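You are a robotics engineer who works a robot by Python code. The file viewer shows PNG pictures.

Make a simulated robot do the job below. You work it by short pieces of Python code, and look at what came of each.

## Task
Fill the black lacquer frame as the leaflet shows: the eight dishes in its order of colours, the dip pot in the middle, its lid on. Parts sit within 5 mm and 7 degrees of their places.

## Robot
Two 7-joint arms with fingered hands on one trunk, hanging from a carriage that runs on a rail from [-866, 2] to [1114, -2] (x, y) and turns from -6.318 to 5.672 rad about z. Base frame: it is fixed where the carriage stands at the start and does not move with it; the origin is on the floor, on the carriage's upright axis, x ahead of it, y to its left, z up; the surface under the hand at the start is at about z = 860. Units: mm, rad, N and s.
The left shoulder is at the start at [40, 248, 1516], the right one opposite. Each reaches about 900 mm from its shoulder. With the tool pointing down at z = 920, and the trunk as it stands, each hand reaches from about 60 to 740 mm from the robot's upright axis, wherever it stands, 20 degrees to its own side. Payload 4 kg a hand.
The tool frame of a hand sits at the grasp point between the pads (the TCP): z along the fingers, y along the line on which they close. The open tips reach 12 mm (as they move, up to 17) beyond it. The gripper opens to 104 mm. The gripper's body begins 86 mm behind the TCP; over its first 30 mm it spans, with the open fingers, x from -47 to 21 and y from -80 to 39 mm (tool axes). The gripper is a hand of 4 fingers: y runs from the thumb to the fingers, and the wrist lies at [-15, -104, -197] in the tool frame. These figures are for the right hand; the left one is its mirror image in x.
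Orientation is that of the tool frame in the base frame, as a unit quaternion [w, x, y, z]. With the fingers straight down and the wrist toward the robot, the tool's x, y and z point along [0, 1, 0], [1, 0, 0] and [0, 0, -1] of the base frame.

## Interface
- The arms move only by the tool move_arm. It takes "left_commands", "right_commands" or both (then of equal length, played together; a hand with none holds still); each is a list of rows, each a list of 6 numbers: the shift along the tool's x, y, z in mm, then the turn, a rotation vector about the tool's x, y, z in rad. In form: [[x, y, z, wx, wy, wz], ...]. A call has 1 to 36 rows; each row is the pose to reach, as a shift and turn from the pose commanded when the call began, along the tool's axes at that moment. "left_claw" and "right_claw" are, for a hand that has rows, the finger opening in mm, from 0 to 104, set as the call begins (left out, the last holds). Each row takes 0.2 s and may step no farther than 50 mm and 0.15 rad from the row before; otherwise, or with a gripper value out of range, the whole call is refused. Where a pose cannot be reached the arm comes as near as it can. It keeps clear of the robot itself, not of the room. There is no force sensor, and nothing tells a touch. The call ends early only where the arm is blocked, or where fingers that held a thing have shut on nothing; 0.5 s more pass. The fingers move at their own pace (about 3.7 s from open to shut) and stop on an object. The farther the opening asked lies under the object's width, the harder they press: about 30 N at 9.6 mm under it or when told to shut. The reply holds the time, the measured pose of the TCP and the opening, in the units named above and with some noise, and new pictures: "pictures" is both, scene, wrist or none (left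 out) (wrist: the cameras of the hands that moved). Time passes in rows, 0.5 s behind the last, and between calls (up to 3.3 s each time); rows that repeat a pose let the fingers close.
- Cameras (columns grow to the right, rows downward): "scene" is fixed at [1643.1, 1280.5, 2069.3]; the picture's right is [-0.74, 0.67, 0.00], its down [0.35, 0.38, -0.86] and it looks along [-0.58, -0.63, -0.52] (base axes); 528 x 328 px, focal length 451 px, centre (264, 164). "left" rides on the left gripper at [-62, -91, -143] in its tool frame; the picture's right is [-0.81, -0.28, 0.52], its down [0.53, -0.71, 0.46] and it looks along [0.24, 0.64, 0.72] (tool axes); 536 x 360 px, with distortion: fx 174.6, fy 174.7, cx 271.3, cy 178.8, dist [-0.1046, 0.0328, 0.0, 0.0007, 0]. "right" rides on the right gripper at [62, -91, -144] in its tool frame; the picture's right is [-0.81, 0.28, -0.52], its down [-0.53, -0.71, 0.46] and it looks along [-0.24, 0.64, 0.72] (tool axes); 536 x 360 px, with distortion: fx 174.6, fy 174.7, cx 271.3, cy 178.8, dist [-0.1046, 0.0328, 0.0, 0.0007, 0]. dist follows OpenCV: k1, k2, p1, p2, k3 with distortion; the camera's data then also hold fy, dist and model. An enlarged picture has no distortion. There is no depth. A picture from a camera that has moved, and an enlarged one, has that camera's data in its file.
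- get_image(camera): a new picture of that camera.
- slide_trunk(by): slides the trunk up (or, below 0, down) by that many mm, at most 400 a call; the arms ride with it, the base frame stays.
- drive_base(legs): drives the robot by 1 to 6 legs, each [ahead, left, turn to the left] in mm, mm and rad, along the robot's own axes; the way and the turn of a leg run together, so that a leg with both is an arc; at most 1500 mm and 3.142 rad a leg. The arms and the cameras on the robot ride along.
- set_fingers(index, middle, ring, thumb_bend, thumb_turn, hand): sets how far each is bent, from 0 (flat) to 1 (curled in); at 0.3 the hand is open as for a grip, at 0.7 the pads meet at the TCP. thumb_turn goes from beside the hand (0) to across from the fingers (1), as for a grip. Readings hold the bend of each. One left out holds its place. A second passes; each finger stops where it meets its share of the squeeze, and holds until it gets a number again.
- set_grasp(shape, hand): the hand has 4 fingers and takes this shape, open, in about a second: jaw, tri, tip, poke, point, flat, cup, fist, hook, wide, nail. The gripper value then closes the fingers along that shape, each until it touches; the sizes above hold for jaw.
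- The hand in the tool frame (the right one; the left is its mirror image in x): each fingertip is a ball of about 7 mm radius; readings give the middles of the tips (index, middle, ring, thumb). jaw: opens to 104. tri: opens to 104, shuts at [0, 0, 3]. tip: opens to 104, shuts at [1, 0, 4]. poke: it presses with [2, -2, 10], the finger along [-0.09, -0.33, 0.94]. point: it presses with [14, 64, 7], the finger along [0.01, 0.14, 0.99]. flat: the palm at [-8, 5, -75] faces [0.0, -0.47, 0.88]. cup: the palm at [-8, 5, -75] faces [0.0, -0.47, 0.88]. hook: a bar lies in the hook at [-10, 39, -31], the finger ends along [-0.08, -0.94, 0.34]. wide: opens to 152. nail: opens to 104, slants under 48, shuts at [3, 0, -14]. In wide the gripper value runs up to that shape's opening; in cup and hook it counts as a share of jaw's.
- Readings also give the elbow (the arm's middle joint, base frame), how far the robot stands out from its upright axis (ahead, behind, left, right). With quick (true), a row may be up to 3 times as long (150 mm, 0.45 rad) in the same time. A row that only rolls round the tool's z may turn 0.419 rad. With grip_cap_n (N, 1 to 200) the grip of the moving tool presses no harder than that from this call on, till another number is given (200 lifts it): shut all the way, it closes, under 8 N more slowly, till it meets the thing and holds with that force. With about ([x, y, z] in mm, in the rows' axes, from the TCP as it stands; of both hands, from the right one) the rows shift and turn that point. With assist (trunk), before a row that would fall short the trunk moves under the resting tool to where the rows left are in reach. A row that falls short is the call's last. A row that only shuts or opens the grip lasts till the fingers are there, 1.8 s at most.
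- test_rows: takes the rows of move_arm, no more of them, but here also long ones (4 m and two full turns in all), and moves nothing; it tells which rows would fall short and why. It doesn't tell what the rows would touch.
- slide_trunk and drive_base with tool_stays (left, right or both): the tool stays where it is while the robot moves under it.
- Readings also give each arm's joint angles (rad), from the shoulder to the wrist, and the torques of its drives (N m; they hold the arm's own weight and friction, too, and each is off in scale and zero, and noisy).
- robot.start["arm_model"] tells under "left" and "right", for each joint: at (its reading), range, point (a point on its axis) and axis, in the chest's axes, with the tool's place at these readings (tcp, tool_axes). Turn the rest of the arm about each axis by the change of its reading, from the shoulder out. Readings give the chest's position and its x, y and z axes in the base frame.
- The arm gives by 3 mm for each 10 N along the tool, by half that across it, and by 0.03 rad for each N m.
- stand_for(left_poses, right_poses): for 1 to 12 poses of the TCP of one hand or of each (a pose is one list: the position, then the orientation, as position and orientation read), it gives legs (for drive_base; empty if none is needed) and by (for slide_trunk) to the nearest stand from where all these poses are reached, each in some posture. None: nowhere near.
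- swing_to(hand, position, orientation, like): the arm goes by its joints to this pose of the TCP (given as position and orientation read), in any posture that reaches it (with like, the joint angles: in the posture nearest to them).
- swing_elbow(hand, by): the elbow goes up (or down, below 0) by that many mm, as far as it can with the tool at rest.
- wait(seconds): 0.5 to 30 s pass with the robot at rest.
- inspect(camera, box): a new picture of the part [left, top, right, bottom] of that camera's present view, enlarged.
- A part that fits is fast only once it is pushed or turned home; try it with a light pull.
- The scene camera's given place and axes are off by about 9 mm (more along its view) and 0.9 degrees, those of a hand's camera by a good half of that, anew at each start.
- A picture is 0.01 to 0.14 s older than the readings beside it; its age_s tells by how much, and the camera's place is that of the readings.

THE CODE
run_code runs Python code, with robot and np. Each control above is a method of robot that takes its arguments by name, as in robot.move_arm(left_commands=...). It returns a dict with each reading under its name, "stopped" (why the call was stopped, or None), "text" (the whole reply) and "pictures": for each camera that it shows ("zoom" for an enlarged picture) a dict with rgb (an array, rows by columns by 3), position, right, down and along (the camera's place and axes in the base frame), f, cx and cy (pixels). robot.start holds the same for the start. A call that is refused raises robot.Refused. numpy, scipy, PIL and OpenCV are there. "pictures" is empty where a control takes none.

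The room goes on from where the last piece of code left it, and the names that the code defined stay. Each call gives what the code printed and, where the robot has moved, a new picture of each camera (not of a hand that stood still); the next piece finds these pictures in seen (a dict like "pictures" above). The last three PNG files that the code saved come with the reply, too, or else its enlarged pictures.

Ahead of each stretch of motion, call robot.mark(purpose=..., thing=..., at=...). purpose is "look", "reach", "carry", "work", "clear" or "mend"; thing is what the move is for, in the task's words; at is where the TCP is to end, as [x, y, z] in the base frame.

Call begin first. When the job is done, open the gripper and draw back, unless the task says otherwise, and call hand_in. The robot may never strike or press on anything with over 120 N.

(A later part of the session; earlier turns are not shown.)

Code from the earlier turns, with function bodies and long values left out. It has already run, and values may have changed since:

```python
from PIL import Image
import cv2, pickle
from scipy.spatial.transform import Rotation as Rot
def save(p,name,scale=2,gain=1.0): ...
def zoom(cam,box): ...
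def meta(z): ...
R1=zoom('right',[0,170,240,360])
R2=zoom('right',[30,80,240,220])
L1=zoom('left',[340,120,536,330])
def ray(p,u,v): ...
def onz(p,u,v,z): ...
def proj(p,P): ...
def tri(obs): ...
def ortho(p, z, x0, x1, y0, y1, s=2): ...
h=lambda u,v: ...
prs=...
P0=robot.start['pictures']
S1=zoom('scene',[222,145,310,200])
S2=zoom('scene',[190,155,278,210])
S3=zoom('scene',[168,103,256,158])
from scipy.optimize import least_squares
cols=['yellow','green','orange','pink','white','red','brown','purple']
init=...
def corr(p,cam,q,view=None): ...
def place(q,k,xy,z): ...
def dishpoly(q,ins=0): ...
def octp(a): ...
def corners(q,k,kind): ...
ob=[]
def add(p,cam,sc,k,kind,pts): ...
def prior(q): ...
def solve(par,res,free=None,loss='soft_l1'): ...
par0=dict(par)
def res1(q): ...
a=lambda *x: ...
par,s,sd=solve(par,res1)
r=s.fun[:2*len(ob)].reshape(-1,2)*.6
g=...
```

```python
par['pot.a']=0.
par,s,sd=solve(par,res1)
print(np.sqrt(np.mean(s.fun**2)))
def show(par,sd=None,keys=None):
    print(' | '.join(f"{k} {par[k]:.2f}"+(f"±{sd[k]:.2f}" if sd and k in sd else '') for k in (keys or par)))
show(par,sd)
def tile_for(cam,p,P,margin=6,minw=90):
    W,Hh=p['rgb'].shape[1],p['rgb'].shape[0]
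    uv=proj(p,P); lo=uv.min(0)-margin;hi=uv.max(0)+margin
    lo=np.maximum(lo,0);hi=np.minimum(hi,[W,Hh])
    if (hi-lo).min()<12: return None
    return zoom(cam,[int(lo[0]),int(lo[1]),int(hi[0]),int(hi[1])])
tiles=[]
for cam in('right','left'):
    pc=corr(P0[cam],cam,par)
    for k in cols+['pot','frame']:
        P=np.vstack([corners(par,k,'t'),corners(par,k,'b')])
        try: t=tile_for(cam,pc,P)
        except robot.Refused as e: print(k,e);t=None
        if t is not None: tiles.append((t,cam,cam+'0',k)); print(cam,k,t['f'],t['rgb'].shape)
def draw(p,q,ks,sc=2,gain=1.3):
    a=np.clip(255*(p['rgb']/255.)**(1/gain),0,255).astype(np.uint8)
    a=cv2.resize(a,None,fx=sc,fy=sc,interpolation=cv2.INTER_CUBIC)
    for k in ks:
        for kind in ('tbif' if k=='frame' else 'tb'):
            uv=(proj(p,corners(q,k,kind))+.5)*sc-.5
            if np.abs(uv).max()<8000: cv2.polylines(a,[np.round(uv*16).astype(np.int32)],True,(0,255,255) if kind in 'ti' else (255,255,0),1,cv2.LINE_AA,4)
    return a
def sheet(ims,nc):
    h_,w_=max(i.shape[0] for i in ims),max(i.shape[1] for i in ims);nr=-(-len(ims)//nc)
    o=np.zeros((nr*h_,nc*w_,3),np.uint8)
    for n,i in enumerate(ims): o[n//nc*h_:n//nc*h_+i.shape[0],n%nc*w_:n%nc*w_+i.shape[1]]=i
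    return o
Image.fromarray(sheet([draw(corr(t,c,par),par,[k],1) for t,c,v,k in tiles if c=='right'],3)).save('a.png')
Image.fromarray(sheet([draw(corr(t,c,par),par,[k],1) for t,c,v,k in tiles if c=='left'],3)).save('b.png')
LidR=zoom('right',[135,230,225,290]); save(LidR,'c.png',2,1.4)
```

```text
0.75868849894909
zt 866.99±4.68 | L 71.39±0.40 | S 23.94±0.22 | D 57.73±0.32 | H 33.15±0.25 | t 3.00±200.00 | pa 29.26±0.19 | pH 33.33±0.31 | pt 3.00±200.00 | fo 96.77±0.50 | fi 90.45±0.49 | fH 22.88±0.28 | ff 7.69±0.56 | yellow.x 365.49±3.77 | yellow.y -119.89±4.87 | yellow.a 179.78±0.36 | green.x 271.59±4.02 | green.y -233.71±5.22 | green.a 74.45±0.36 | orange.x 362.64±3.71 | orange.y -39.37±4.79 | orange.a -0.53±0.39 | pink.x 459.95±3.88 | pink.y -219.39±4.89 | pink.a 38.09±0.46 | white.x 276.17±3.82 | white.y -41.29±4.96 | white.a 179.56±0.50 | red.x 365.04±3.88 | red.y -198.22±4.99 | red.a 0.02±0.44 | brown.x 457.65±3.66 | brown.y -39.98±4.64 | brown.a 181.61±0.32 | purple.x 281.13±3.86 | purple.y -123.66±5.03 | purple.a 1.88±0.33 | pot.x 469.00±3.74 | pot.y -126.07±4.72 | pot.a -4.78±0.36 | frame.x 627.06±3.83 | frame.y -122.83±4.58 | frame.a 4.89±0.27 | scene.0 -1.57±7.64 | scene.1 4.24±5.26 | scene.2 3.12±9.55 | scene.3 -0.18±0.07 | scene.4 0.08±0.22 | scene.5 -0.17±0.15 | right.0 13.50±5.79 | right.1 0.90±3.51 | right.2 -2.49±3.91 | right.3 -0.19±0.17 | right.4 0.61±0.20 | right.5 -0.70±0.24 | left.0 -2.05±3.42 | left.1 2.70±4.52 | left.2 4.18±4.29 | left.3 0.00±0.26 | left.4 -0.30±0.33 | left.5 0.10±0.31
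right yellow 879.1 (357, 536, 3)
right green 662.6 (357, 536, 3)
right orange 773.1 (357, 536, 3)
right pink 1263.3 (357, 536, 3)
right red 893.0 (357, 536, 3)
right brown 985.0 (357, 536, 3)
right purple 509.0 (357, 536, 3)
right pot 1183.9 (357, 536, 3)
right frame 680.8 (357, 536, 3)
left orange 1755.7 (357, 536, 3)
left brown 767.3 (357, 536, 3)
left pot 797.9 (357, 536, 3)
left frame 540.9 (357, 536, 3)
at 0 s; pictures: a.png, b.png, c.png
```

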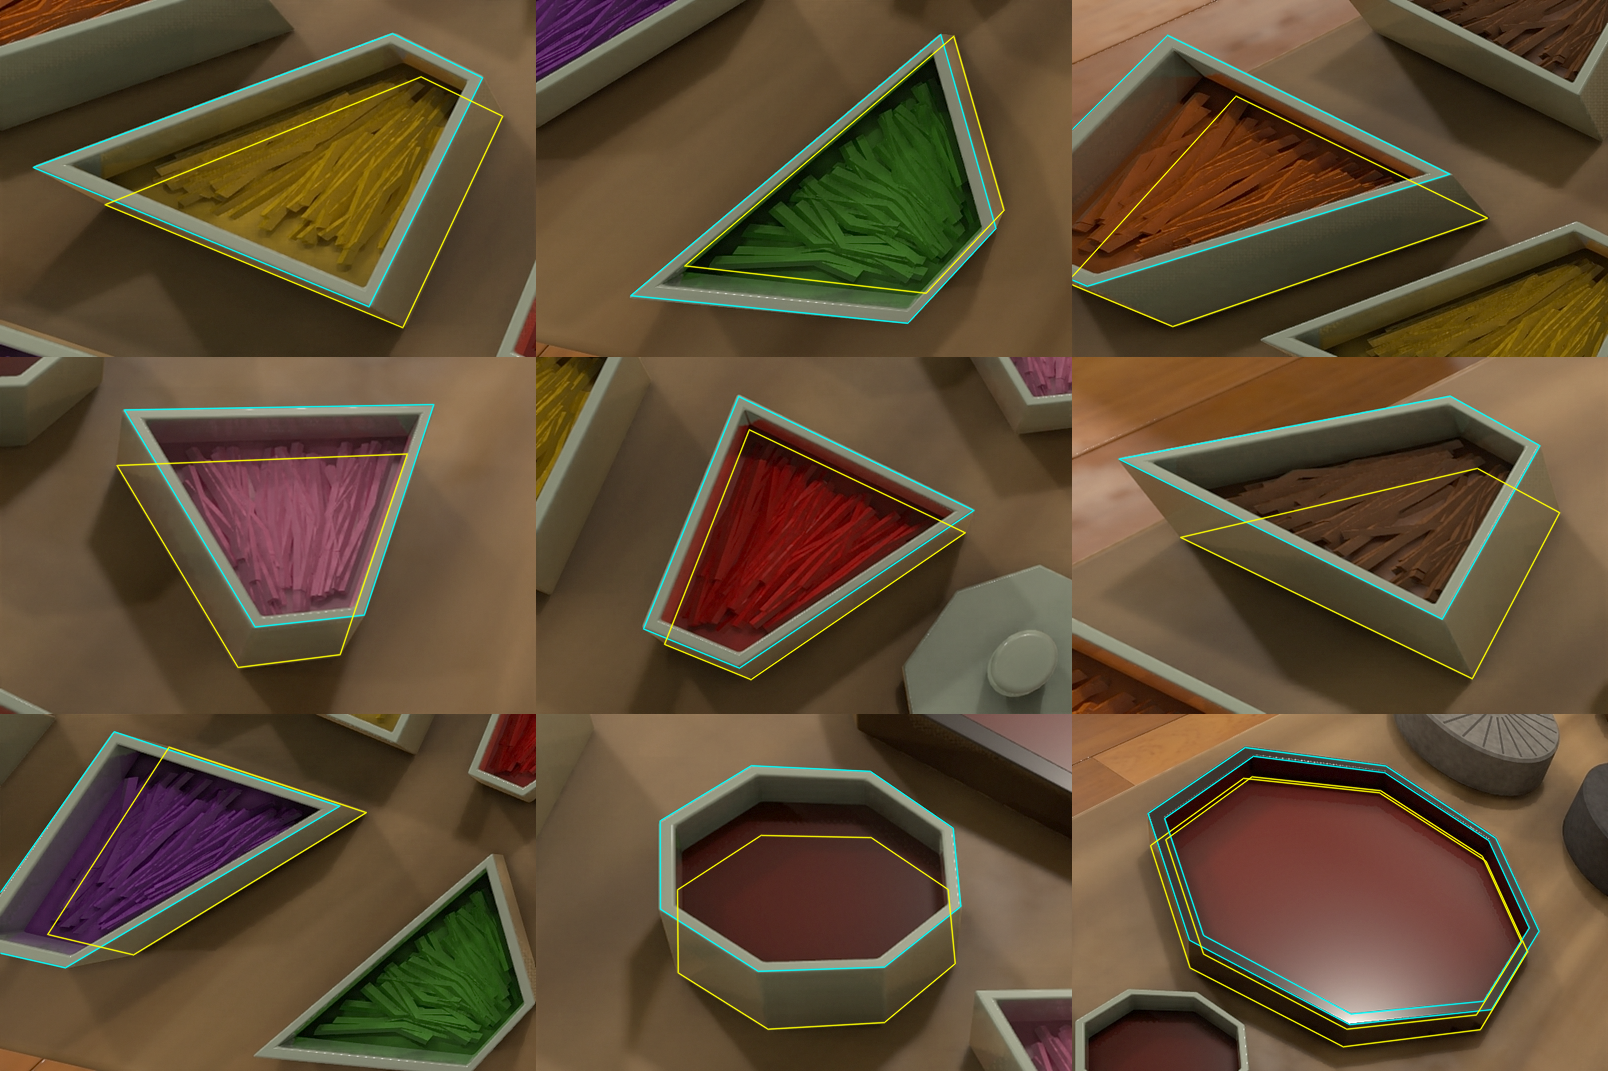

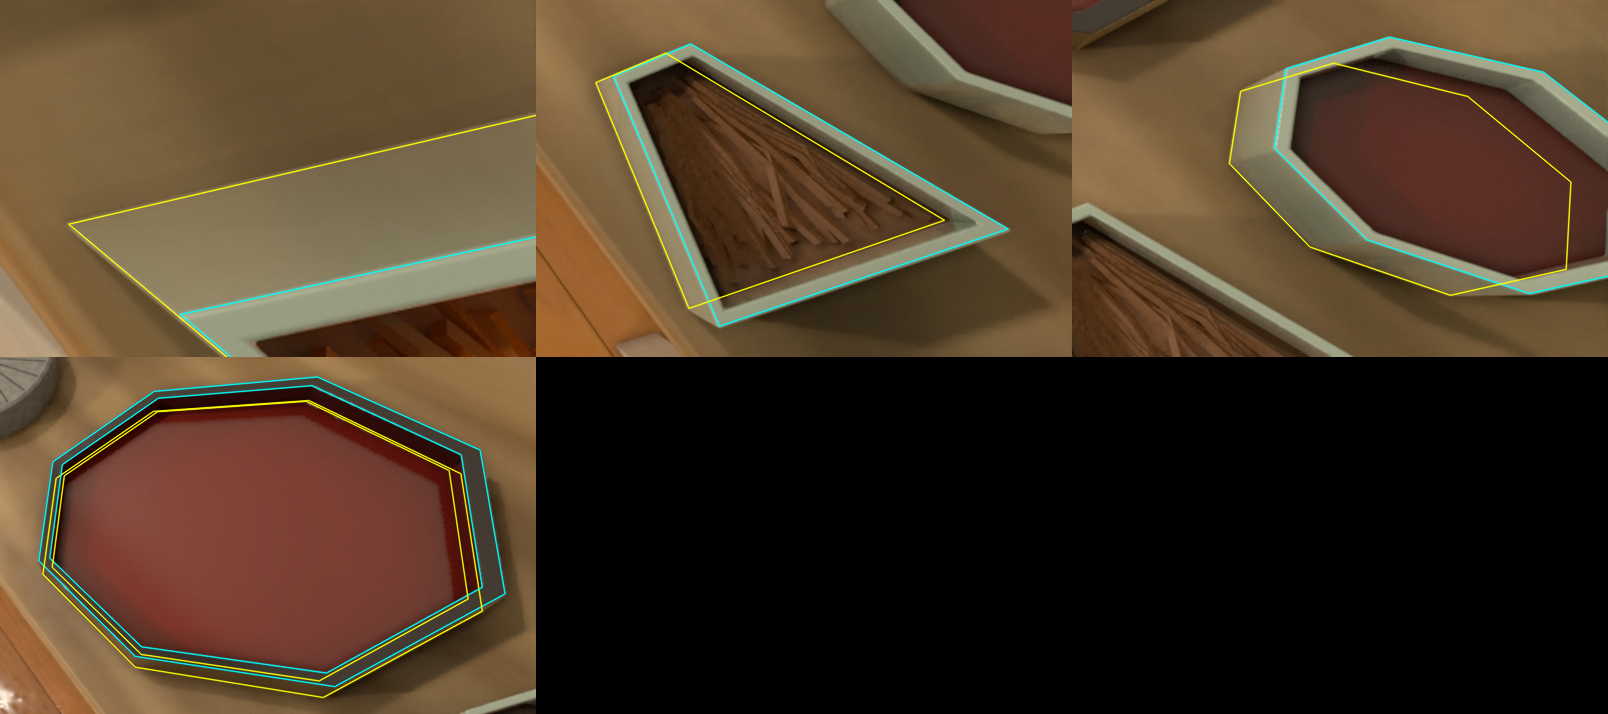

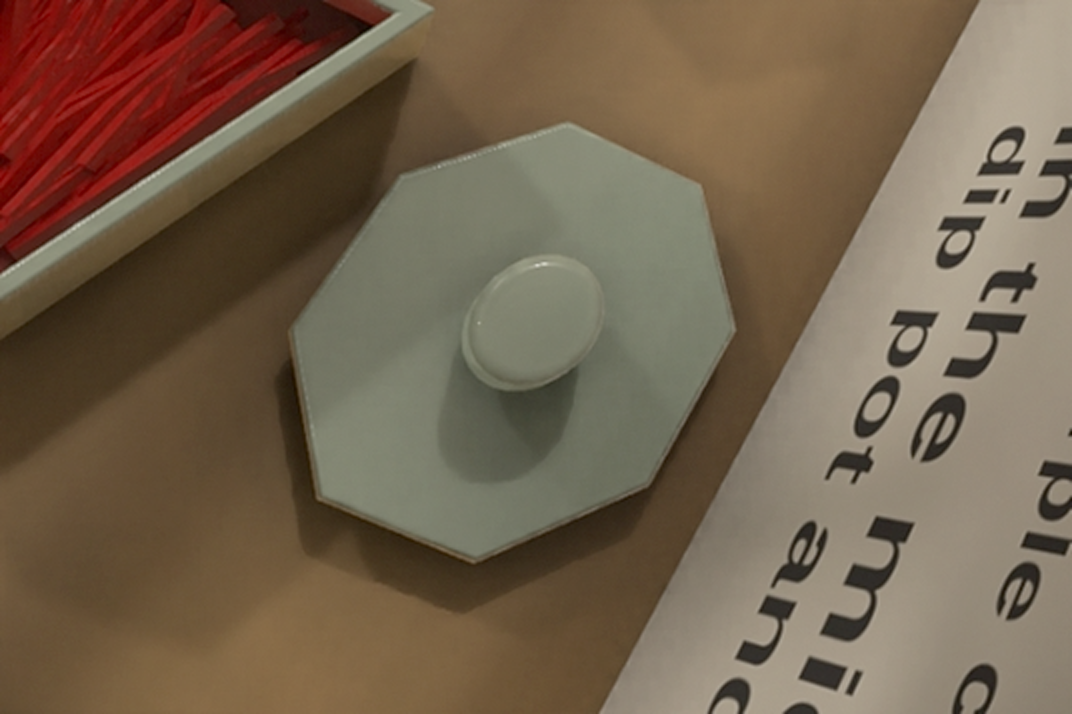

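```python
SC=corr(P0['scene'],'scene',par)
W1=zoom('scene',[150,0,414,164]); W2=zoom('scene',[150,150,414,314])
save(W1,'a.png',3,1.6);save(W2,'b.png',3,1.6)
W3=zoom('right',[150,0,536,360]); save(W3,'c.png',2,1.2)
t=robot.test_rows(right_commands=[[180,-50,100,0,0,0],[180,-50,100,0,0,1.5],[180,-50,100,0,0,3.0]])
print(t)
```

```text
{'stopped': None, 'text': "right hand would fall short: row 3 (row 3: the arm would meet the robot's body; short by 0.0 mm and 1.134 rad; another posture of the arm reaches the last pose; with assist the robot looks for a place from which the rows are in reach)\nright fingertips at the last pose, as now bent (base frame): [[305.0, -141.0, 977.0], [302.0, -124.0, 976.0], [299.0, -108.0, 980.0], [420.0, -119.0, 978.0]]", 'right hand would fall short': "row 3 (row 3: the arm would meet the robot's body; short by 0.0 mm and 1.134 rad; another posture of the arm reaches the last pose; with assist the robot looks for a place from which the rows are in reach)", 'right fingertips at the last pose, as now bent (base frame)': [[305.0, -141.0, 977.0], [302.0, -124.0, 976.0], [299.0, -108.0, 980.0], [420.0, -119.0, 978.0]], 'pictures': {}}
at 0 s; pictures: scene, a.png, b.png, c.png
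```

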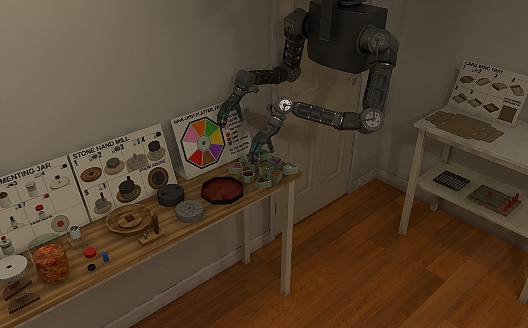

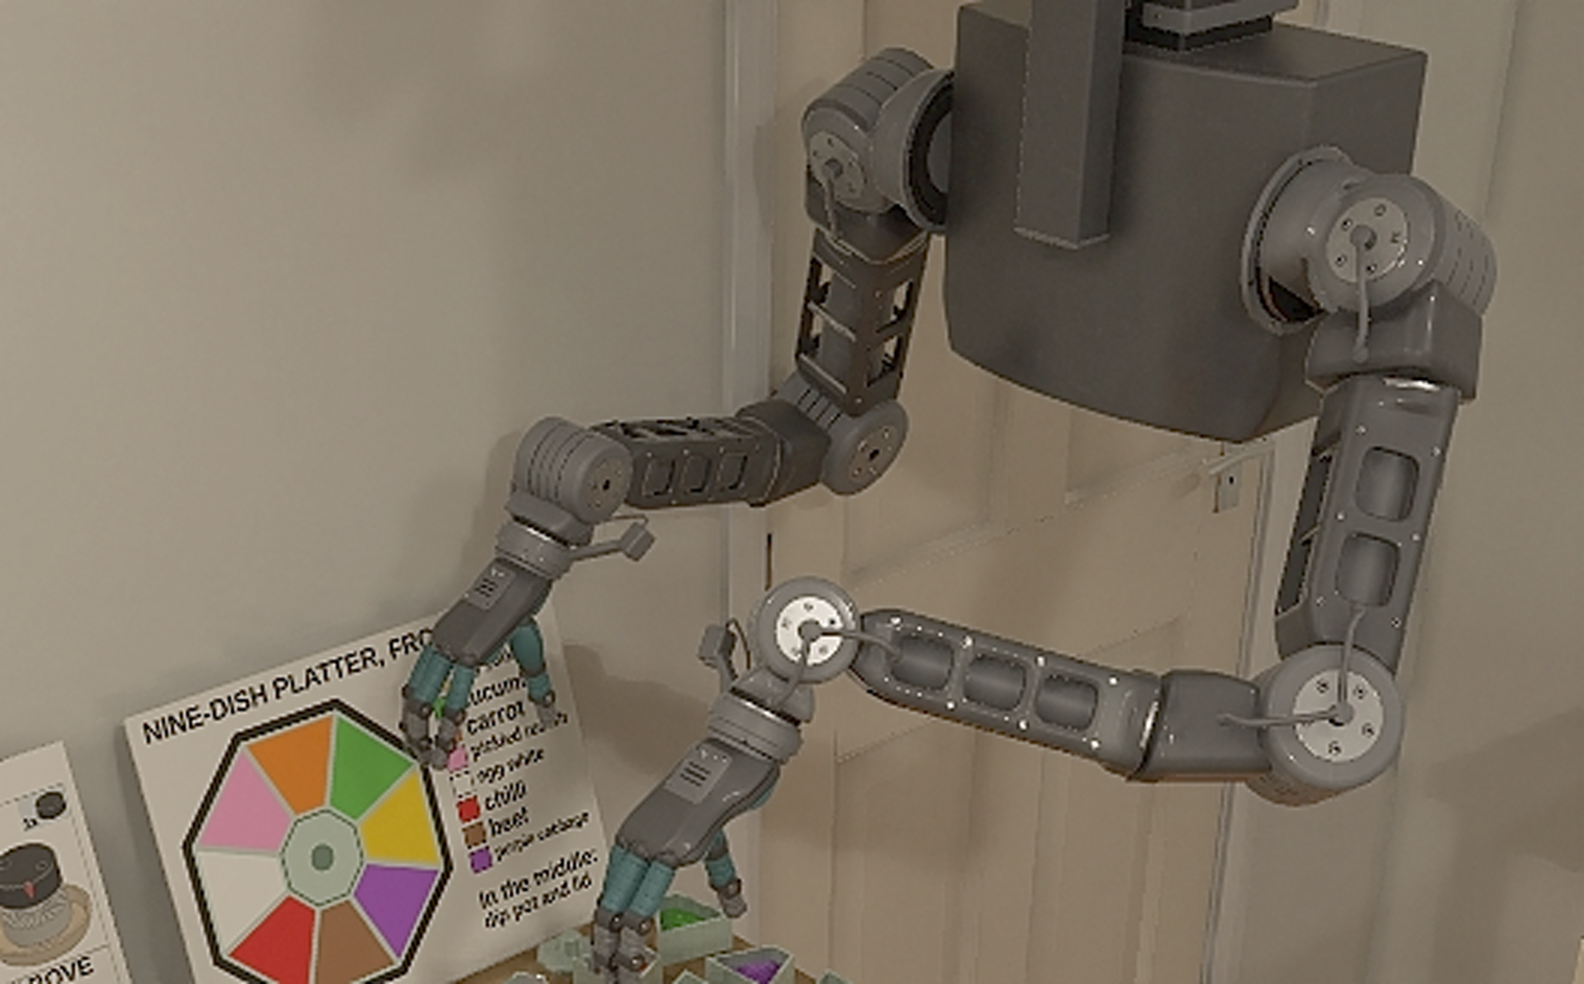

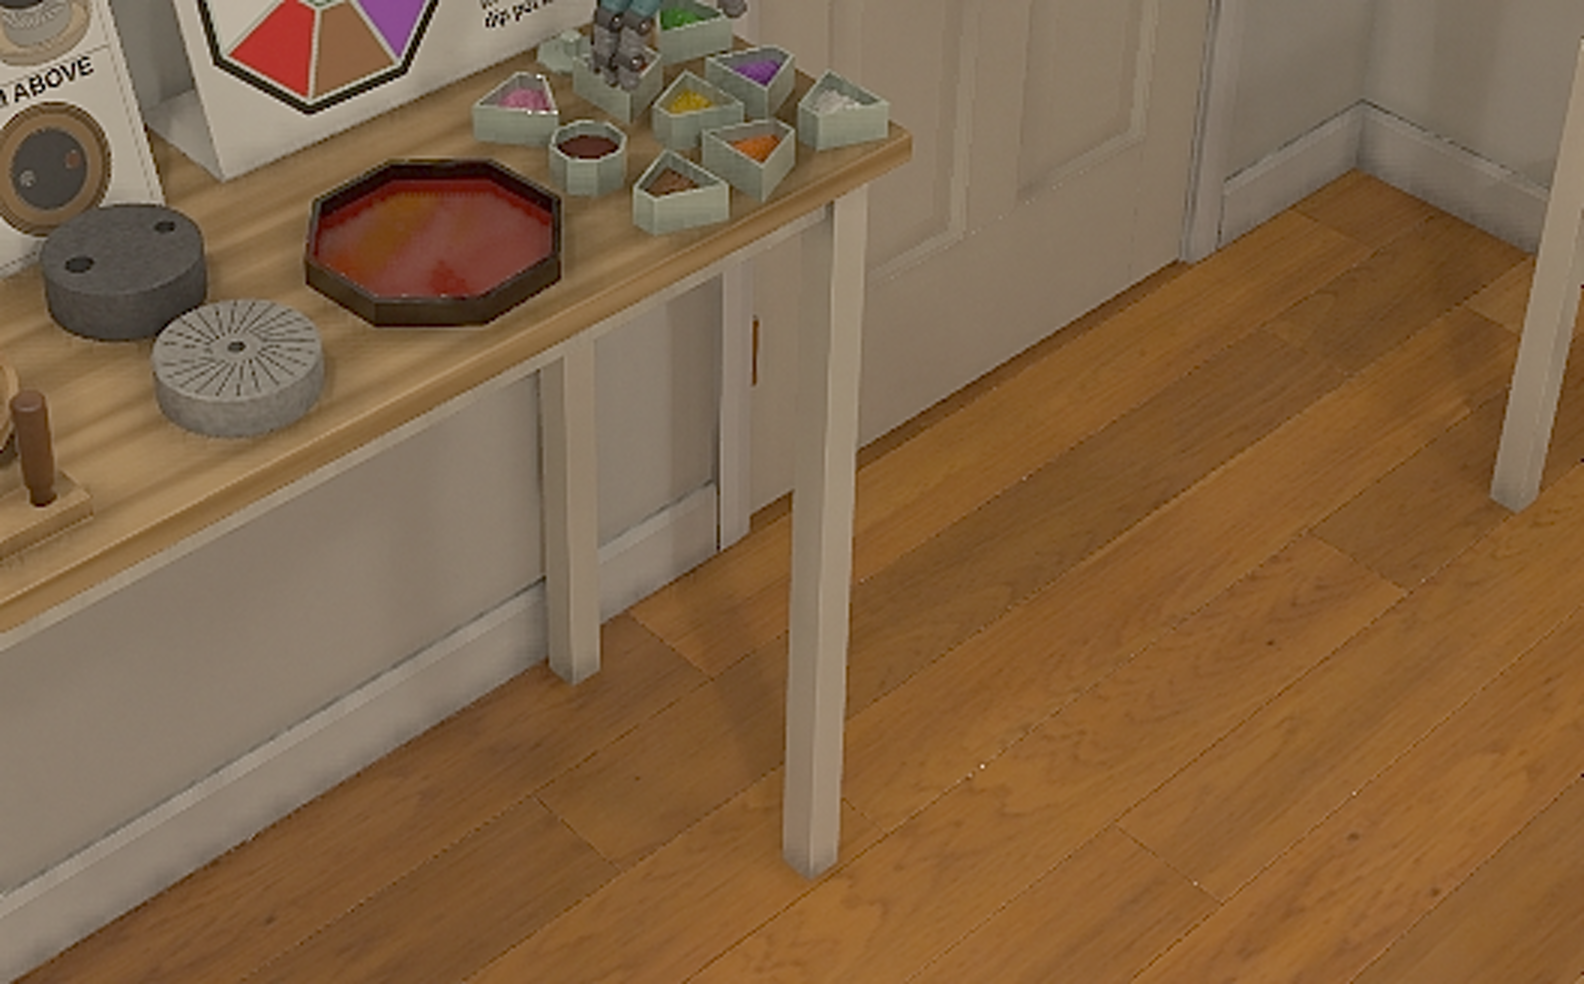

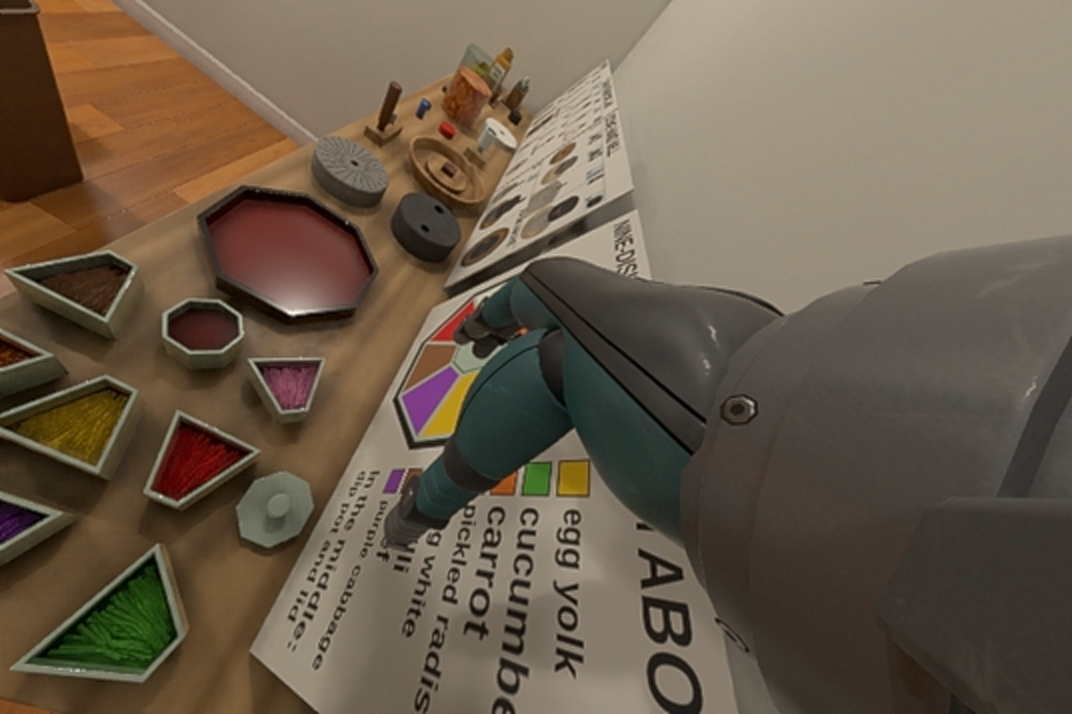

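```python
h3=lambda u,v:((u+.5)/3-.5,(v+.5)/3-.5)
w1,w2=corr(W1,'scene',par),corr(W2,'scene',par)
for uv in[(720,552),(1358,170),(300,805),(1185,263)]: print('floor',onz(w2,*h3(*uv),0))
b=onz(w2,*h3(222,183),par['zt']);print('leaf bottom',b)
o,d=ray(w1,*h3(128,722));print('leaf top',o+d*(b[0]-o[0])/d[0])
print('leaf other',onz(corr(R1,'right',par),*h(692,597),par['zt']))
print('table corner',onz(w2,*h3(912,135),par['zt']))
print('stones',onz(w2,*h3(238,346),par['zt']+35),onz(w2,*h3(122,246),par['zt']+40))
lr=corr(LidR,'right',par);s1=corr(S1,'scene',par)
print('knob top',*tri([(lr,*h(537,320)),(s1,*h3(418,197))]))
lidpts=[(568,124),(702,185),(735,330),(649,486),(476,558),(318,497),(293,329),(400,177)]
for z in(874,876,878): print(z,np.array([onz(lr,*h(*p),z)[:2] for p in lidpts]).ravel(),'\n  ',np.array([onz(s1,*h3(*p),z)[:2] for p in[(324,227),(318,268),(368,302)]]).ravel())
AM=robot.start['arm_model']
def fk(hand,j,full=False):
    m=AM[hand];R=np.eye(3);t=np.zeros(3);pts=[];axs=[]
    for i in range(7):
        p=np.array(m['point'][i]);ax=np.array(m['axis'][i]);ax=ax/np.linalg.norm(ax)
        pts.append(R@p+t);axs.append(R@ax)
        Ri=cv2.Rodrigues(ax*(j[i]-m['at'][i]))[0]
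        t=t+R@(p-Ri@p);R=R@Ri
    P=R@np.array(m['tcp'])+t;T=R@np.array(m['tool_axes']).T
    return (P,T,np.array(pts),np.array(axs)) if full else (P,T)
print(fk('right',robot.start['right_joint angles']))
print(fk('right',[0,0,0,0.035,0,0,0],True))
```

```text
floor [  17.45 -445.47    0.  ]
floor [-1192.96  -436.39     0.  ]
floor [ 600.35 -448.12    0.  ]
floor [-833.63 -454.67    0.  ]
leaf bottom [ 695.61 -315.84  866.99]
leaf top [ 695.61 -399.82 1157.67]
leaf other [ 273.2  -313.09  866.99]
table corner [229.9    5.12 866.99]
stones [834.01 -84.04 901.99] [ 831.46 -240.53  906.99]
knob top [ 364.06 -272.11  893.07] [0.4, 0.4]
874 [ 392.95 -260.15  393.36 -284.15  376.12 -300.96  352.05 -301.04  335.65 -283.7   335.29 -259.7   352.54 -243.2   376.05 -243.11] 
   [ 375.03 -302.74  391.22 -285.87  392.7  -261.58]
876 [ 392.56 -260.11  392.96 -283.98  375.82 -300.7   351.88 -300.77  335.57 -283.54  335.22 -259.67  352.37 -243.26  375.75 -243.17] 
   [ 377.17 -300.08  393.32 -283.24  394.8  -258.99]
878 [ 392.16 -260.08  392.56 -283.81  375.51 -300.43  351.71 -300.51  335.49 -283.37  335.14 -259.64  352.2  -243.32  375.45 -243.23] 
   [ 379.3  -297.43  395.43 -280.61  396.9  -256.4 ]
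(array([ 411.48, -307.32, -436.25]), array([[ 0.,  1.,  0.],
       [ 1., -0.,  0.],
       [ 0.,  0., -1.]]))
(array([  24.88, -233.32, -898.23]), array([[ 0.  ,  0.82, -0.57],
       [ 1.  , -0.  ,  0.  ],
       [-0.  , -0.57, -0.82]]), array([[  40.  , -176.5 ,    0.  ],
       [  40.  , -248.3 ,    0.  ],
       [  40.  , -248.3 ,  -97.29],
       [  70.8 , -248.32, -324.45],
       [  44.  , -248.3 , -437.93],
       [  52.42, -248.33, -676.77],
       [  54.34, -248.33, -731.79]]), array([[ 0.  , -1.  ,  0.  ],
       [-1.  ,  0.  , -0.  ],
       [ 0.  , -0.  , -1.  ],
       [-0.  , -1.  ,  0.  ],
       [ 0.04, -0.  , -1.  ],
       [-0.  , -1.  ,  0.  ],
       [ 0.04, -0.  , -1.  ]]))
at 0 s; pictures: none, as the robot has not moved
```

```python
def Rz(a): a=np.radians(a);return np.array([[np.cos(a),-np.sin(a),0],[np.sin(a),np.cos(a),0],[0,0,1]])
T0=np.array([[0,1,0],[1,0,0],[0,0,-1.]])
def Tpsi(psi): return Rz(psi)@T0
def q2R(q): return Rot.from_quat([q[1],q[2],q[3],q[0]]).as_matrix()
def rows_from(P0_,R0_,poses):
    return [[*map(float,R0_.T@(np.array(P)-P0_)),*map(float,Rot.from_matrix(R0_.T@R).as_rotvec())] for P,R in poses]
slot=lambda k,off=0:par['frame.a']+180+45*cols.index(k)+off
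def slotpos(k,off=0,r=60.3):
    a=np.radians(slot(k,off));return np.array([par['frame.x']+r*np.cos(a),par['frame.y']+r*np.sin(a)])
wrap=lambda a:(a+180)%360-180
Ps=np.array(robot.start['right_position'],float)
def vtest(stand,way):
    x0,th,dz=stand
    poses=[];prev=(Ps,0.)
    for (P,psi) in way:
        Pc=Rz(-th)@(np.array(P,float)-[x0,0,dz]);pc=psi-th
        n=max(1,int(np.ceil(abs(pc-prev[1])/45)))
        for i in range(1,n+1): poses.append((prev[0]+(Pc-prev[0])*i/n,Tpsi(prev[1]+(pc-prev[1])*i/n)))
        prev=(Pc,pc)
    t=robot.test_rows(right_commands=rows_from(Ps,T0,poses))
    return t.get('right hand would fall short')
import time
t0=time.time()
for stand in[(-100,45,-100),(-150,60,-100)]:
    print(stand)
    for nm,P in(('white',(276,-41,895)),('green',(272,-234,895)),('frame',(627,-123,905)),('far',(690,-120,905))):
        for psi in(-179,179):
            print('  ',nm,psi,vtest(stand,[((450,-150,1000),0),(P,0),(P,psi)]))
print(time.time()-t0)
```

```text
(-100, 45, -100)
   white -179 row 5, 6 (row 5: the arm would meet the robot's body; short by 1.0 mm and 0.768 rad; another posture of the arm reaches the last pose; with assist the robot looks for a place from which the rows are in reach)
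   white 179 None
   green -179 row 5, 6 (row 5: joint 6, 7 at its end (1 is at the shoulder); short by 1.0 mm and 0.14 rad; another posture of the arm reaches the last pose; with assist the robot looks for a place from which the rows are in reach)
   green 179 None
   frame -179 row 6 (row 6: the arm is stretched; short by 2.0 mm and 0.89 rad; the last pose is in reach with the trunk moved by -100.0 mm; with assist the robot looks for a place from which the rows are in reach)
   frame 179 row 5, 6 (row 5: the arm is stretched; short by 1.0 mm and 0.052 rad; the last pose is in reach with the trunk moved by -100.0 mm; with assist the robot looks for a place from which the rows are in reach)
   far -179 row 5, 6 (row 5: the arm is stretched; short by 1.0 mm and 0.611 rad; no clear posture reaches the last pose from here; with assist the robot looks for a place from which the rows are in reach)
   far 179 row 5, 6 (row 5: the arm is stretched; short by 2.0 mm and 0.785 rad; no clear posture reaches the last pose from here; with assist the robot looks for a place from which the rows are in reach)
(-150, 60, -100)
   white -179 None
   white 179 None
   green -179 row 3, 4, 5, 6, 7 (row 3: joint 3, 7 at its end (1 is at the shoulder); short by 10.0 mm and 0.0 rad; another posture of the arm reaches the last pose; with assist the robot looks for a place from which the rows are in reach)
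   green 179 row 3, 7 (row 3: joint 3, 7 at its end (1 is at the shoulder); short by 10.0 mm and 0.0 rad; another posture of the arm reaches the last pose; with assist the robot looks for a place from which the rows are in reach)
   frame -179 row 6, 7 (row 6: the arm is stretched; short by 1.0 mm and 2.042 rad; the last pose is in reach with the trunk moved by -100.0 mm; with assist the robot looks for a place from which the rows are in reach)
   frame 179 row 6, 7 (row 6: the arm is stretched; short by 1.0 mm and 0.436 rad; the last pose is in reach with the trunk moved by -100.0 mm; with assist the robot looks for a place from which the rows are in reach)
   far -179 row 6, 7 (row 6: the arm is stretched; short by 1.0 mm and 2.67 rad; no clear posture reaches the last pose from here; with assist the robot looks for a place from which the rows are in reach)
   far 179 row 5, 6, 7 (row 5: the arm is stretched; short by 2.0 mm and 0.262 rad; no clear posture reaches the last pose from here; with assist the robot looks for a place from which the rows are in reach)
20.410951614379883
at 0 s; pictures: scene
```

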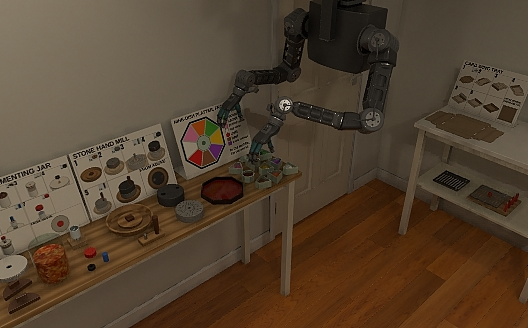

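```python
plan={'yellow':(0,5),'green':(-105.5,50),'orange':(0,-85),'pink':(38,-40),'white':(179.5,5),'red':(0,50),'brown':(1.6,-85),'purple':(2,140)}
def wayfor(k,pl=None):
    a,b=pl or plan[k];p=[par[k+'.x'],par[k+'.y']];s_=list(slotpos(k))
    return [(p+[960],a),(p+[892],a),(p+[960],a),(s_+[960],b),(s_+[900],b),(s_+[960],b)]
for stand in[(-40,30,-110),(-60,40,-110),(-60,40,-60),(-100,45,-140)]:
    print(stand)
    for grp in(cols[:3],cols[2:5],cols[4:7],cols[6:]):
        w=[((450,-150,1000),stand[1])]
        for k in grp: w+=wayfor(k)
        try: print('  ',grp,vtest(stand,w))
        except robot.Refused as e: print('  ',grp,e)
```

```text
(-40, 30, -110)
   ['yellow', 'green', 'orange'] row 10, 12 (row 10: the arm would meet the robot's body; short by 11.0 mm and 0.07 rad; another posture of the arm reaches the last pose; with assist the robot looks for a place from which the rows are in reach)
   ['orange', 'pink', 'white'] None
   ['white', 'red', 'brown'] None
   ['brown', 'purple'] row 10, 12, 13 (row 10: joint 4 at its end (1 is at the shoulder); short by 25.0 mm and 0.105 rad; another posture of the arm reaches the last pose; with assist the robot looks for a place from which the rows are in reach)
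(-60, 40, -110)
   ['yellow', 'green', 'orange'] row 10, 12 (row 10: the arm would meet the robot's body; short by 10.0 mm and 0.052 rad; another posture of the arm reaches the last pose; with assist the robot looks for a place from which the rows are in reach)
   ['orange', 'pink', 'white'] None
   ['white', 'red', 'brown'] None
   ['brown', 'purple'] row 10, 12, 13 (row 10: joint 4 at its end (1 is at the shoulder); short by 48.0 mm and 0.209 rad; another posture of the arm reaches the last pose; with assist the robot looks for a place from which the rows are in reach)
(-60, 40, -60)
   ['yellow', 'green', 'orange'] row 17, 18, 19, 20, 21, 22, 23, 24, 25, 26 (row 17: joint 1 at its end (1 is at the shoulder); short by 49.0 mm and 0.0 rad; another posture of the arm reaches the last pose; with assist the robot looks for a place from which the rows are in reach)
   ['orange', 'pink', 'white'] None
   ['white', 'red', 'brown'] None
   ['brown', 'purple'] None
(-100, 45, -140)
   ['yellow', 'green', 'orange'] row 10, 11, 12, 13 (row 10: the arm would meet the robot's body; short by 33.0 mm and 0.209 rad; another posture of the arm reaches the last pose; with assist the robot looks for a place from which the rows are in reach)
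   ['orange', 'pink', 'white'] None
   ['white', 'red', 'brown'] None
   ['brown', 'purple'] row 10, 11, 12, 13 (row 10: joint 4 at its end (1 is at the shoulder); short by 78.0 mm and 0.332 rad; another posture of the arm reaches the last pose; with assist the robot looks for a place from which the rows are in reach)
at 0 s; pictures: scene
```

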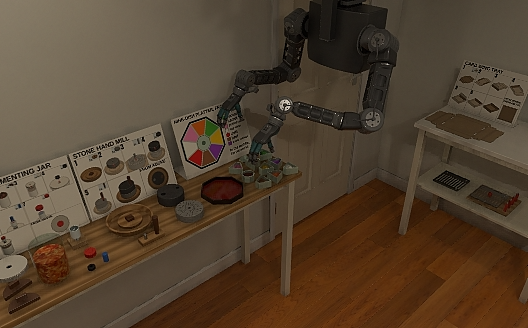

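```python
RNG=np.array(AM['right']['range'])
def ikstep(j,P,R,jn=None,kn=0.0):
    for it in range(30):
        p,T,pts,axs=fk('right',j,True)
        e=np.r_[(P-p)/300,Rot.from_matrix(R@T.T).as_rotvec()]
        J=np.vstack([np.cross(axs,p-pts).T/300,axs.T])
        Ji=J.T@np.linalg.inv(J@J.T+1e-4*np.eye(6));dj=Ji@e
        if it==0 and jn is not None: dj+=kn*(np.eye(7)-Ji@J)@(jn-j)
        j=np.clip(j+dj,RNG[:,0],RNG[:,1])
        if it and np.abs(e).max()<1e-3:break
    return j,np.abs(e).max(),pts
def sim(stand,way,j=None,prev=None,kn=0.0,verbose=True):
    x0,th,dz=stand;j=np.array(AM['right']['at']) if j is None else np.array(j);jn=np.array(AM['right']['at']);prev=prev or (Ps,0.)
    for P,psi in way:
        Pc=Rz(-th)@(np.array(P,float)-[x0,0,dz]);pc=psi-th
        n=max(1,int(np.ceil(max(abs(pc-prev[1])/8,np.linalg.norm(Pc-prev[0])/30))));ey=0;mx=0
        for i in range(1,n+1):
            j2,e,pts=ikstep(j,prev[0]+(Pc-prev[0])*i/n-[0,0,1516.4],Tpsi(prev[1]+(pc-prev[1])*i/n),jn,kn)
            mx=max(mx,np.abs(j2-j).max());j=j2
            el=Rz(th)@pts[3]+[x0,0,1516.4+dz];ey=min(ey,el[1])
        prev=(Pc,pc)
        if verbose and P[2]<950: print('   ',np.round(P),psi,j,'elbow',np.round(el),'e%.3f mx%.2f'%(e,mx))
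    return j
for stand in[(-80,30,-90),(-110,40,-90),(-120,45,-70)]:
    print(stand)
    for grp in(cols[:3],cols[2:5],cols[4:7],cols[6:]):
        w=[]
        for k in grp: w+=wayfor(k)
        try: print('  ',grp,vtest(stand,w))
        except robot.Refused as e: print('  ',grp,e)
    sim(stand,sum([wayfor(k) for k in cols],[]),kn=.05)
```

```text
(-80, 30, -90)
   ['yellow', 'green', 'orange'] None
   ['orange', 'pink', 'white'] None
   ['white', 'red', 'brown'] None
   ['brown', 'purple'] None
    [ 365. -120.  892.] 0 [-0.61  0.02  0.1   2.11 -0.25 -0.94  0.57] elbow [ -54. -284. 1142.] e0.000 mx0.07
    [ 567. -128.  900.] 5 [-0.07  0.27  0.18  1.63  0.08 -0.99  0.34] elbow [ 133. -271. 1114.] e0.000 mx0.08
    [ 272. -234.  892.] -105.5 [-0.43 -0.38  0.36  2.06 -0.79 -1.71  1.85] elbow [ -64. -148. 1137.] e0.000 mx0.07
    [ 588. -169.  900.] 50 [-0.02  0.72  0.    1.36  1.12 -0.85 -0.67] elbow [ 207. -367. 1181.] e0.000 mx0.09
    [363. -39. 892.] 0 [-0.48  0.02 -0.1   2.04 -0.45 -1.05  0.73] elbow [ -27. -259. 1125.] e0.000 mx0.07
    [ 632. -183.  900.] -85 [ 0.54  0.11  0.37  0.91 -0.74 -1.53  1.7 ] elbow [ 267. -140. 1166.] e0.000 mx0.12
    [ 460. -219.  892.] 38 [-0.58  0.63  0.26  1.8   0.89 -0.71 -0.32] elbow [  76. -425. 1195.] e0.000 mx0.06
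    [ 673. -162.  900.] -40 [ 0.38  0.24  0.16  1.1  -0.41 -1.18  1.1 ] elbow [ 246. -194. 1146.] e0.000 mx0.10
    [276. -41. 892.] 179.5 [ 0.05  0.61 -0.55  1.74  1.12 -1.77 -2.04] elbow [ 200. -324. 1153.] e0.000 mx0.06
    [ 687. -118.  900.] 5 [ 0.34  0.29  0.2   1.12  0.09 -0.88  0.18] elbow [ 242. -213. 1145.] e0.000 mx0.10
    [ 365. -198.  892.] 0 [-0.7   0.03  0.3   2.12 -0.01 -0.84  0.38] elbow [ -73. -304. 1159.] e0.000 mx0.07
    [666. -77. 900.] 50 [ 0.41  0.49 -0.07  0.98  0.91 -0.9  -0.75] elbow [ 278. -256. 1176.] e0.000 mx0.11
    [458. -40. 892.] 1.6 [-0.24  0.1  -0.02  1.85 -0.27 -1.07  0.63] elbow [  56. -246. 1105.] e0.000 mx0.06
    [622. -63. 900.] -85 [ 0.7   0.01  0.23  0.68 -0.76 -1.57  1.92] elbow [ 284.  -87. 1198.] e0.000 mx0.15
    [ 281. -124.  892.] 2 [-0.85  0.24 -0.09  2.22 -0.43 -0.9   0.94] elbow [ -72. -369. 1195.] e0.000 mx0.07
    [581. -84. 900.] 140 [ 0.92  0.43 -0.48  0.21  1.18 -1.59 -2.38] elbow [ 366. -161. 1275.] e0.002 mx0.37
(-110, 40, -90)
   ['yellow', 'green', 'orange'] None
   ['orange', 'pink', 'white'] None
   ['white', 'red', 'brown'] None
   ['brown', 'purple'] None
    [ 365. -120.  892.] 0 [-0.67 -0.02  0.28  2.12 -0.18 -0.91  0.58] elbow [ -54. -281. 1153.] e0.000 mx0.07
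    [ 567. -128.  900.] 5 [-0.19  0.34  0.36  1.64  0.16 -0.96  0.36] elbow [ 134. -273. 1124.] e0.000 mx0.08
    [ 272. -234.  892.] -105.5 [-0.41 -0.39  0.56  2.08 -0.71 -1.72  1.84] elbow [ -64. -144. 1135.] e0.000 mx0.07
    [ 588. -169.  900.] 50 [-0.25  0.79  0.22  1.35  1.26 -0.79 -0.71] elbow [ 212. -361. 1202.] e0.000 mx0.09
    [363. -39. 892.] 0 [-0.54 -0.02  0.1   2.08 -0.38 -1.02  0.73] elbow [ -30. -253. 1133.] e0.000 mx0.07
    [ 632. -183.  900.] -85 [ 0.47  0.24  0.52  0.96 -0.69 -1.53  1.67] elbow [ 264. -129. 1160.] e0.000 mx0.11
    [ 460. -219.  892.] 38 [-0.75  0.57  0.47  1.78  1.   -0.66 -0.38] elbow [  77. -411. 1213.] e0.000 mx0.06
    [ 673. -162.  900.] -40 [ 0.28  0.36  0.33  1.13 -0.33 -1.17  1.09] elbow [ 244. -188. 1146.] e0.000 mx0.10
    [276. -41. 892.] 179.5 [-0.13  0.71 -0.34  1.79  1.19 -1.7  -2.05] elbow [ 209. -324. 1173.] e0.000 mx0.06
    [ 687. -118.  900.] 5 [ 0.23  0.41  0.36  1.14  0.18 -0.87  0.17] elbow [ 242. -209. 1147.] e0.000 mx0.10
    [ 365. -198.  892.] 0 [-0.75 -0.04  0.48  2.12  0.08 -0.81  0.37] elbow [ -73. -294. 1170.] e0.000 mx0.07
    [666. -77. 900.] 50 [ 0.26  0.64  0.08  0.99  1.03 -0.88 -0.76] elbow [ 279. -252. 1184.] e0.000 mx0.11
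    [458. -40. 892.] 1.6 [-0.32  0.14  0.16  1.89 -0.19 -1.06  0.66] elbow [  58. -250. 1113.] e0.000 mx0.07
    [622. -63. 900.] -85 [ 0.61  0.14  0.36  0.8  -0.71 -1.6   1.86] elbow [ 275.  -76. 1181.] e0.000 mx0.13
    [ 281. -124.  892.] 2 [-0.94  0.13  0.09  2.24 -0.38 -0.84  0.95] elbow [ -75. -355. 1213.] e0.000 mx0.07
    [581. -84. 900.] 140 [ 0.76  0.64 -0.39  0.35  1.28 -1.62 -2.35] elbow [ 356. -174. 1252.] e0.000 mx0.27
(-120, 45, -70)
   ['yellow', 'green', 'orange'] None
   ['orange', 'pink', 'white'] None
   ['white', 'red', 'brown'] None
   ['brown', 'purple'] row 16 (row 16: the arm is stretched; short by 7.0 mm and 0.0 rad; another posture of the arm reaches the last pose; with assist the robot looks for a place from which the rows are in reach)
    [ 365. -120.  892.] 0 [-0.69 -0.06  0.37  2.07 -0.16 -0.83  0.59] elbow [ -52. -272. 1178.] e0.000 mx0.07
    [ 567. -128.  900.] 5 [-0.26  0.35  0.44  1.6   0.2  -0.89  0.37] elbow [ 135. -269. 1148.] e0.000 mx0.09
    [ 272. -234.  892.] -105.5 [-0.41 -0.39  0.66  2.03 -0.64 -1.68  1.88] elbow [ -61. -144. 1155.] e0.000 mx0.07
    [ 588. -169.  900.] 50 [-0.36  0.82  0.26  1.28  1.4  -0.69 -0.78] elbow [ 222. -354. 1235.] e0.000 mx0.10
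    [363. -39. 892.] 0 [-0.57 -0.07  0.2   2.03 -0.37 -0.94  0.73] elbow [ -34. -240. 1157.] e0.000 mx0.07
    [ 632. -183.  900.] -85 [ 0.42  0.3   0.61  0.92 -0.67 -1.47  1.68] elbow [ 267. -121. 1178.] e0.000 mx0.12
    [ 460. -219.  892.] 38 [-0.84  0.59  0.48  1.71  1.1  -0.53 -0.41] elbow [  95. -408. 1252.] e0.000 mx0.07
    [ 673. -162.  900.] -40 [ 0.22  0.4   0.43  1.08 -0.31 -1.11  1.1 ] elbow [ 245. -180. 1165.] e0.000 mx0.11
    [276. -41. 892.] 179.5 [-0.24  0.73 -0.25  1.76  1.2  -1.63 -2.09] elbow [ 213. -317. 1200.] e0.000 mx0.07
    [ 687. -118.  900.] 5 [ 0.17  0.44  0.46  1.09  0.22 -0.81  0.15] elbow [ 244. -200. 1167.] e0.000 mx0.11
    [ 365. -198.  892.] 0 [-0.76 -0.09  0.56  2.05  0.11 -0.73  0.35] elbow [ -69. -283. 1193.] e0.000 mx0.07
    [666. -77. 900.] 50 [ 0.18  0.68  0.14  0.93  1.13 -0.82 -0.83] elbow [ 284. -242. 1207.] e0.000 mx0.12
    [458. -40. 892.] 1.6 [-0.36  0.12  0.26  1.85 -0.18 -0.99  0.66] elbow [  55. -241. 1135.] e0.000 mx0.07
    [622. -63. 900.] -85 [ 0.57  0.21  0.44  0.78 -0.7  -1.55  1.87] elbow [ 277.  -68. 1196.] e0.000 mx0.14
    [ 281. -124.  892.] 2 [-0.96  0.06  0.16  2.18 -0.38 -0.76  0.97] elbow [ -74. -341. 1237.] e0.000 mx0.08
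    [581. -84. 900.] 140 [ 0.73  0.68 -0.3   0.24  1.25 -1.59 -2.44] elbow [ 347. -181. 1257.] e0.025 mx0.30
at 0 s; pictures: scene
```

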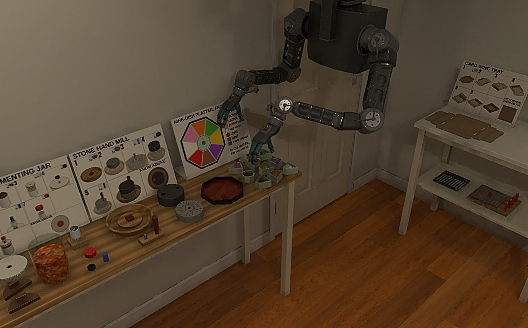

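```python
for stand in[(-190,70,-100),(-210,70,-130),(-200,75,-110)]:
    print(stand)
    for grp in(cols[:3],cols[2:5],cols[4:7],cols[6:]):
        w=[]
        for k in grp: w+=wayfor(k)
        try: print('  ',grp,vtest(stand,w))
        except robot.Refused as e: print('  ',grp,e)
sim((-190,70,-100),sum([wayfor(k) for k in cols],[]),kn=.05)
print('other table leg',onz(SC,402,235,0), 'second', onz(SC,522,303,0))
lc=corr(P0['left'],'left',par)
print('bin',onz(lc,250,285,0),onz(lc,180,355,0),onz(lc,185,290,0))
```

```text
(-190, 70, -100)
   ['yellow', 'green', 'orange'] None
   ['orange', 'pink', 'white'] None
   ['white', 'red', 'brown'] None
   ['brown', 'purple'] row 14, 15, 16, 17, 18 (row 14: joint 7 at its end (1 is at the shoulder); short by 36.0 mm and 0.297 rad; another posture of the arm reaches the last pose; with assist the robot looks for a place from which the rows are in reach)
(-210, 70, -130)
   ['yellow', 'green', 'orange'] None
   ['orange', 'pink', 'white'] None
   ['white', 'red', 'brown'] None
   ['brown', 'purple'] row 16, 17, 18 (row 16: joint 1, 3 at its end (1 is at the shoulder); short by 11.0 mm and 0.07 rad; another posture of the arm reaches the last pose; with assist the robot looks for a place from which the rows are in reach)
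(-200, 75, -110)
   ['yellow', 'green', 'orange'] row 10, 11, 12, 13, 14, 20, 21, 22, 23, 24, 25, 26 (row 10: joint 3, 7 at its end (1 is at the shoulder); short by 80.0 mm and 4.206 rad; another posture of the arm reaches the last pose; with assist the robot looks for a place from which the rows are in reach)
   ['orange', 'pink', 'white'] None
   ['white', 'red', 'brown'] None
   ['brown', 'purple'] row 11, 14, 15, 16, 17, 18 (row 11: joint 3, 7 at its end (1 is at the shoulder); short by 24.0 mm and 0.0 rad; another posture of the arm reaches the last pose; with assist the robot looks for a place from which the rows are in reach)
    [ 365. -120.  892.] 0 [-0.86 -0.18  0.82  2.08  0.17 -0.78  0.57] elbow [ -56. -252. 1190.] e0.000 mx0.07
    [ 567. -128.  900.] 5 [-0.65  0.37  0.94  1.54  0.51 -0.81  0.35] elbow [ 133. -248. 1171.] e0.000 mx0.08
    [ 272. -234.  892.] -105.5 [-0.34 -0.39  1.26  2.04 -0.43 -1.7   1.74] elbow [ -65. -103. 1120.] e0.000 mx0.07
    [ 588. -169.  900.] 50 [-0.7   0.61  0.99  1.09  1.53 -0.89 -1.08] elbow [ 199. -259. 1213.] e0.000 mx0.10
    [363. -39. 892.] 0 [-0.63 -0.28  0.79  2.12 -0.04 -0.91  0.52] elbow [ -65. -184. 1147.] e0.000 mx0.07
    [ 632. -183.  900.] -85 [ 0.08  0.6   1.09  0.88 -0.46 -1.45  1.59] elbow [ 262.  -85. 1166.] e0.000 mx0.12
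    [ 460. -219.  892.] 38 [-0.91  0.19  1.06  1.55  1.39 -0.76 -0.84] elbow [  57. -302. 1213.] e0.000 mx0.06
    [ 673. -162.  900.] -40 [-0.18  0.6   0.96  1.03 -0.05 -1.06  1.03] elbow [ 239. -145. 1164.] e0.000 mx0.10
    [276. -41. 892.] 179.5 [-0.82  0.54  0.52  1.83  1.28 -1.68 -2.26] elbow [ 165. -278. 1213.] e0.000 mx0.06
    [ 687. -118.  900.] 5 [-0.21  0.61  1.03  0.99  0.5  -0.8  -0.01] elbow [ 239. -154. 1168.] e0.000 mx0.10
    [ 365. -198.  892.] 0 [-0.8  -0.29  1.07  1.99  0.49 -0.73  0.15] elbow [ -79. -230. 1183.] e0.000 mx0.06
    [666. -77. 900.] 50 [-0.31  0.81  0.83  0.77  1.37 -0.9  -1.06] elbow [ 277. -174. 1212.] e0.000 mx0.13
    [458. -40. 892.] 1.6 [-0.55  0.03  0.84  1.91  0.11 -0.96  0.53] elbow [  34. -202. 1130.] e0.000 mx0.06
    [622. -63. 900.] -85 [ 0.24  0.53  0.89  0.91 -0.52 -1.58  1.73] elbow [ 258.  -32. 1161.] e0.000 mx0.11
    [ 281. -124.  892.] 2 [-1.02 -0.38  0.7   2.2   0.09 -0.63  0.56] elbow [-126. -248. 1236.] e0.000 mx0.07
    [581. -84. 900.] 140 [ 2.97  1.38  2.57  0.78  2.1  -2.01  3.  ] elbow [ 224. -140. 1152.] e1.444 mx5.49
other table leg [-721.11  122.45    0.  ] second [-716.21  939.31    0.  ]
bin [800.63 967.29   0.  ] [ 514.56 1827.2     0.  ] [1008.29 1783.29    0.  ]
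at 0 s; pictures: scene
```

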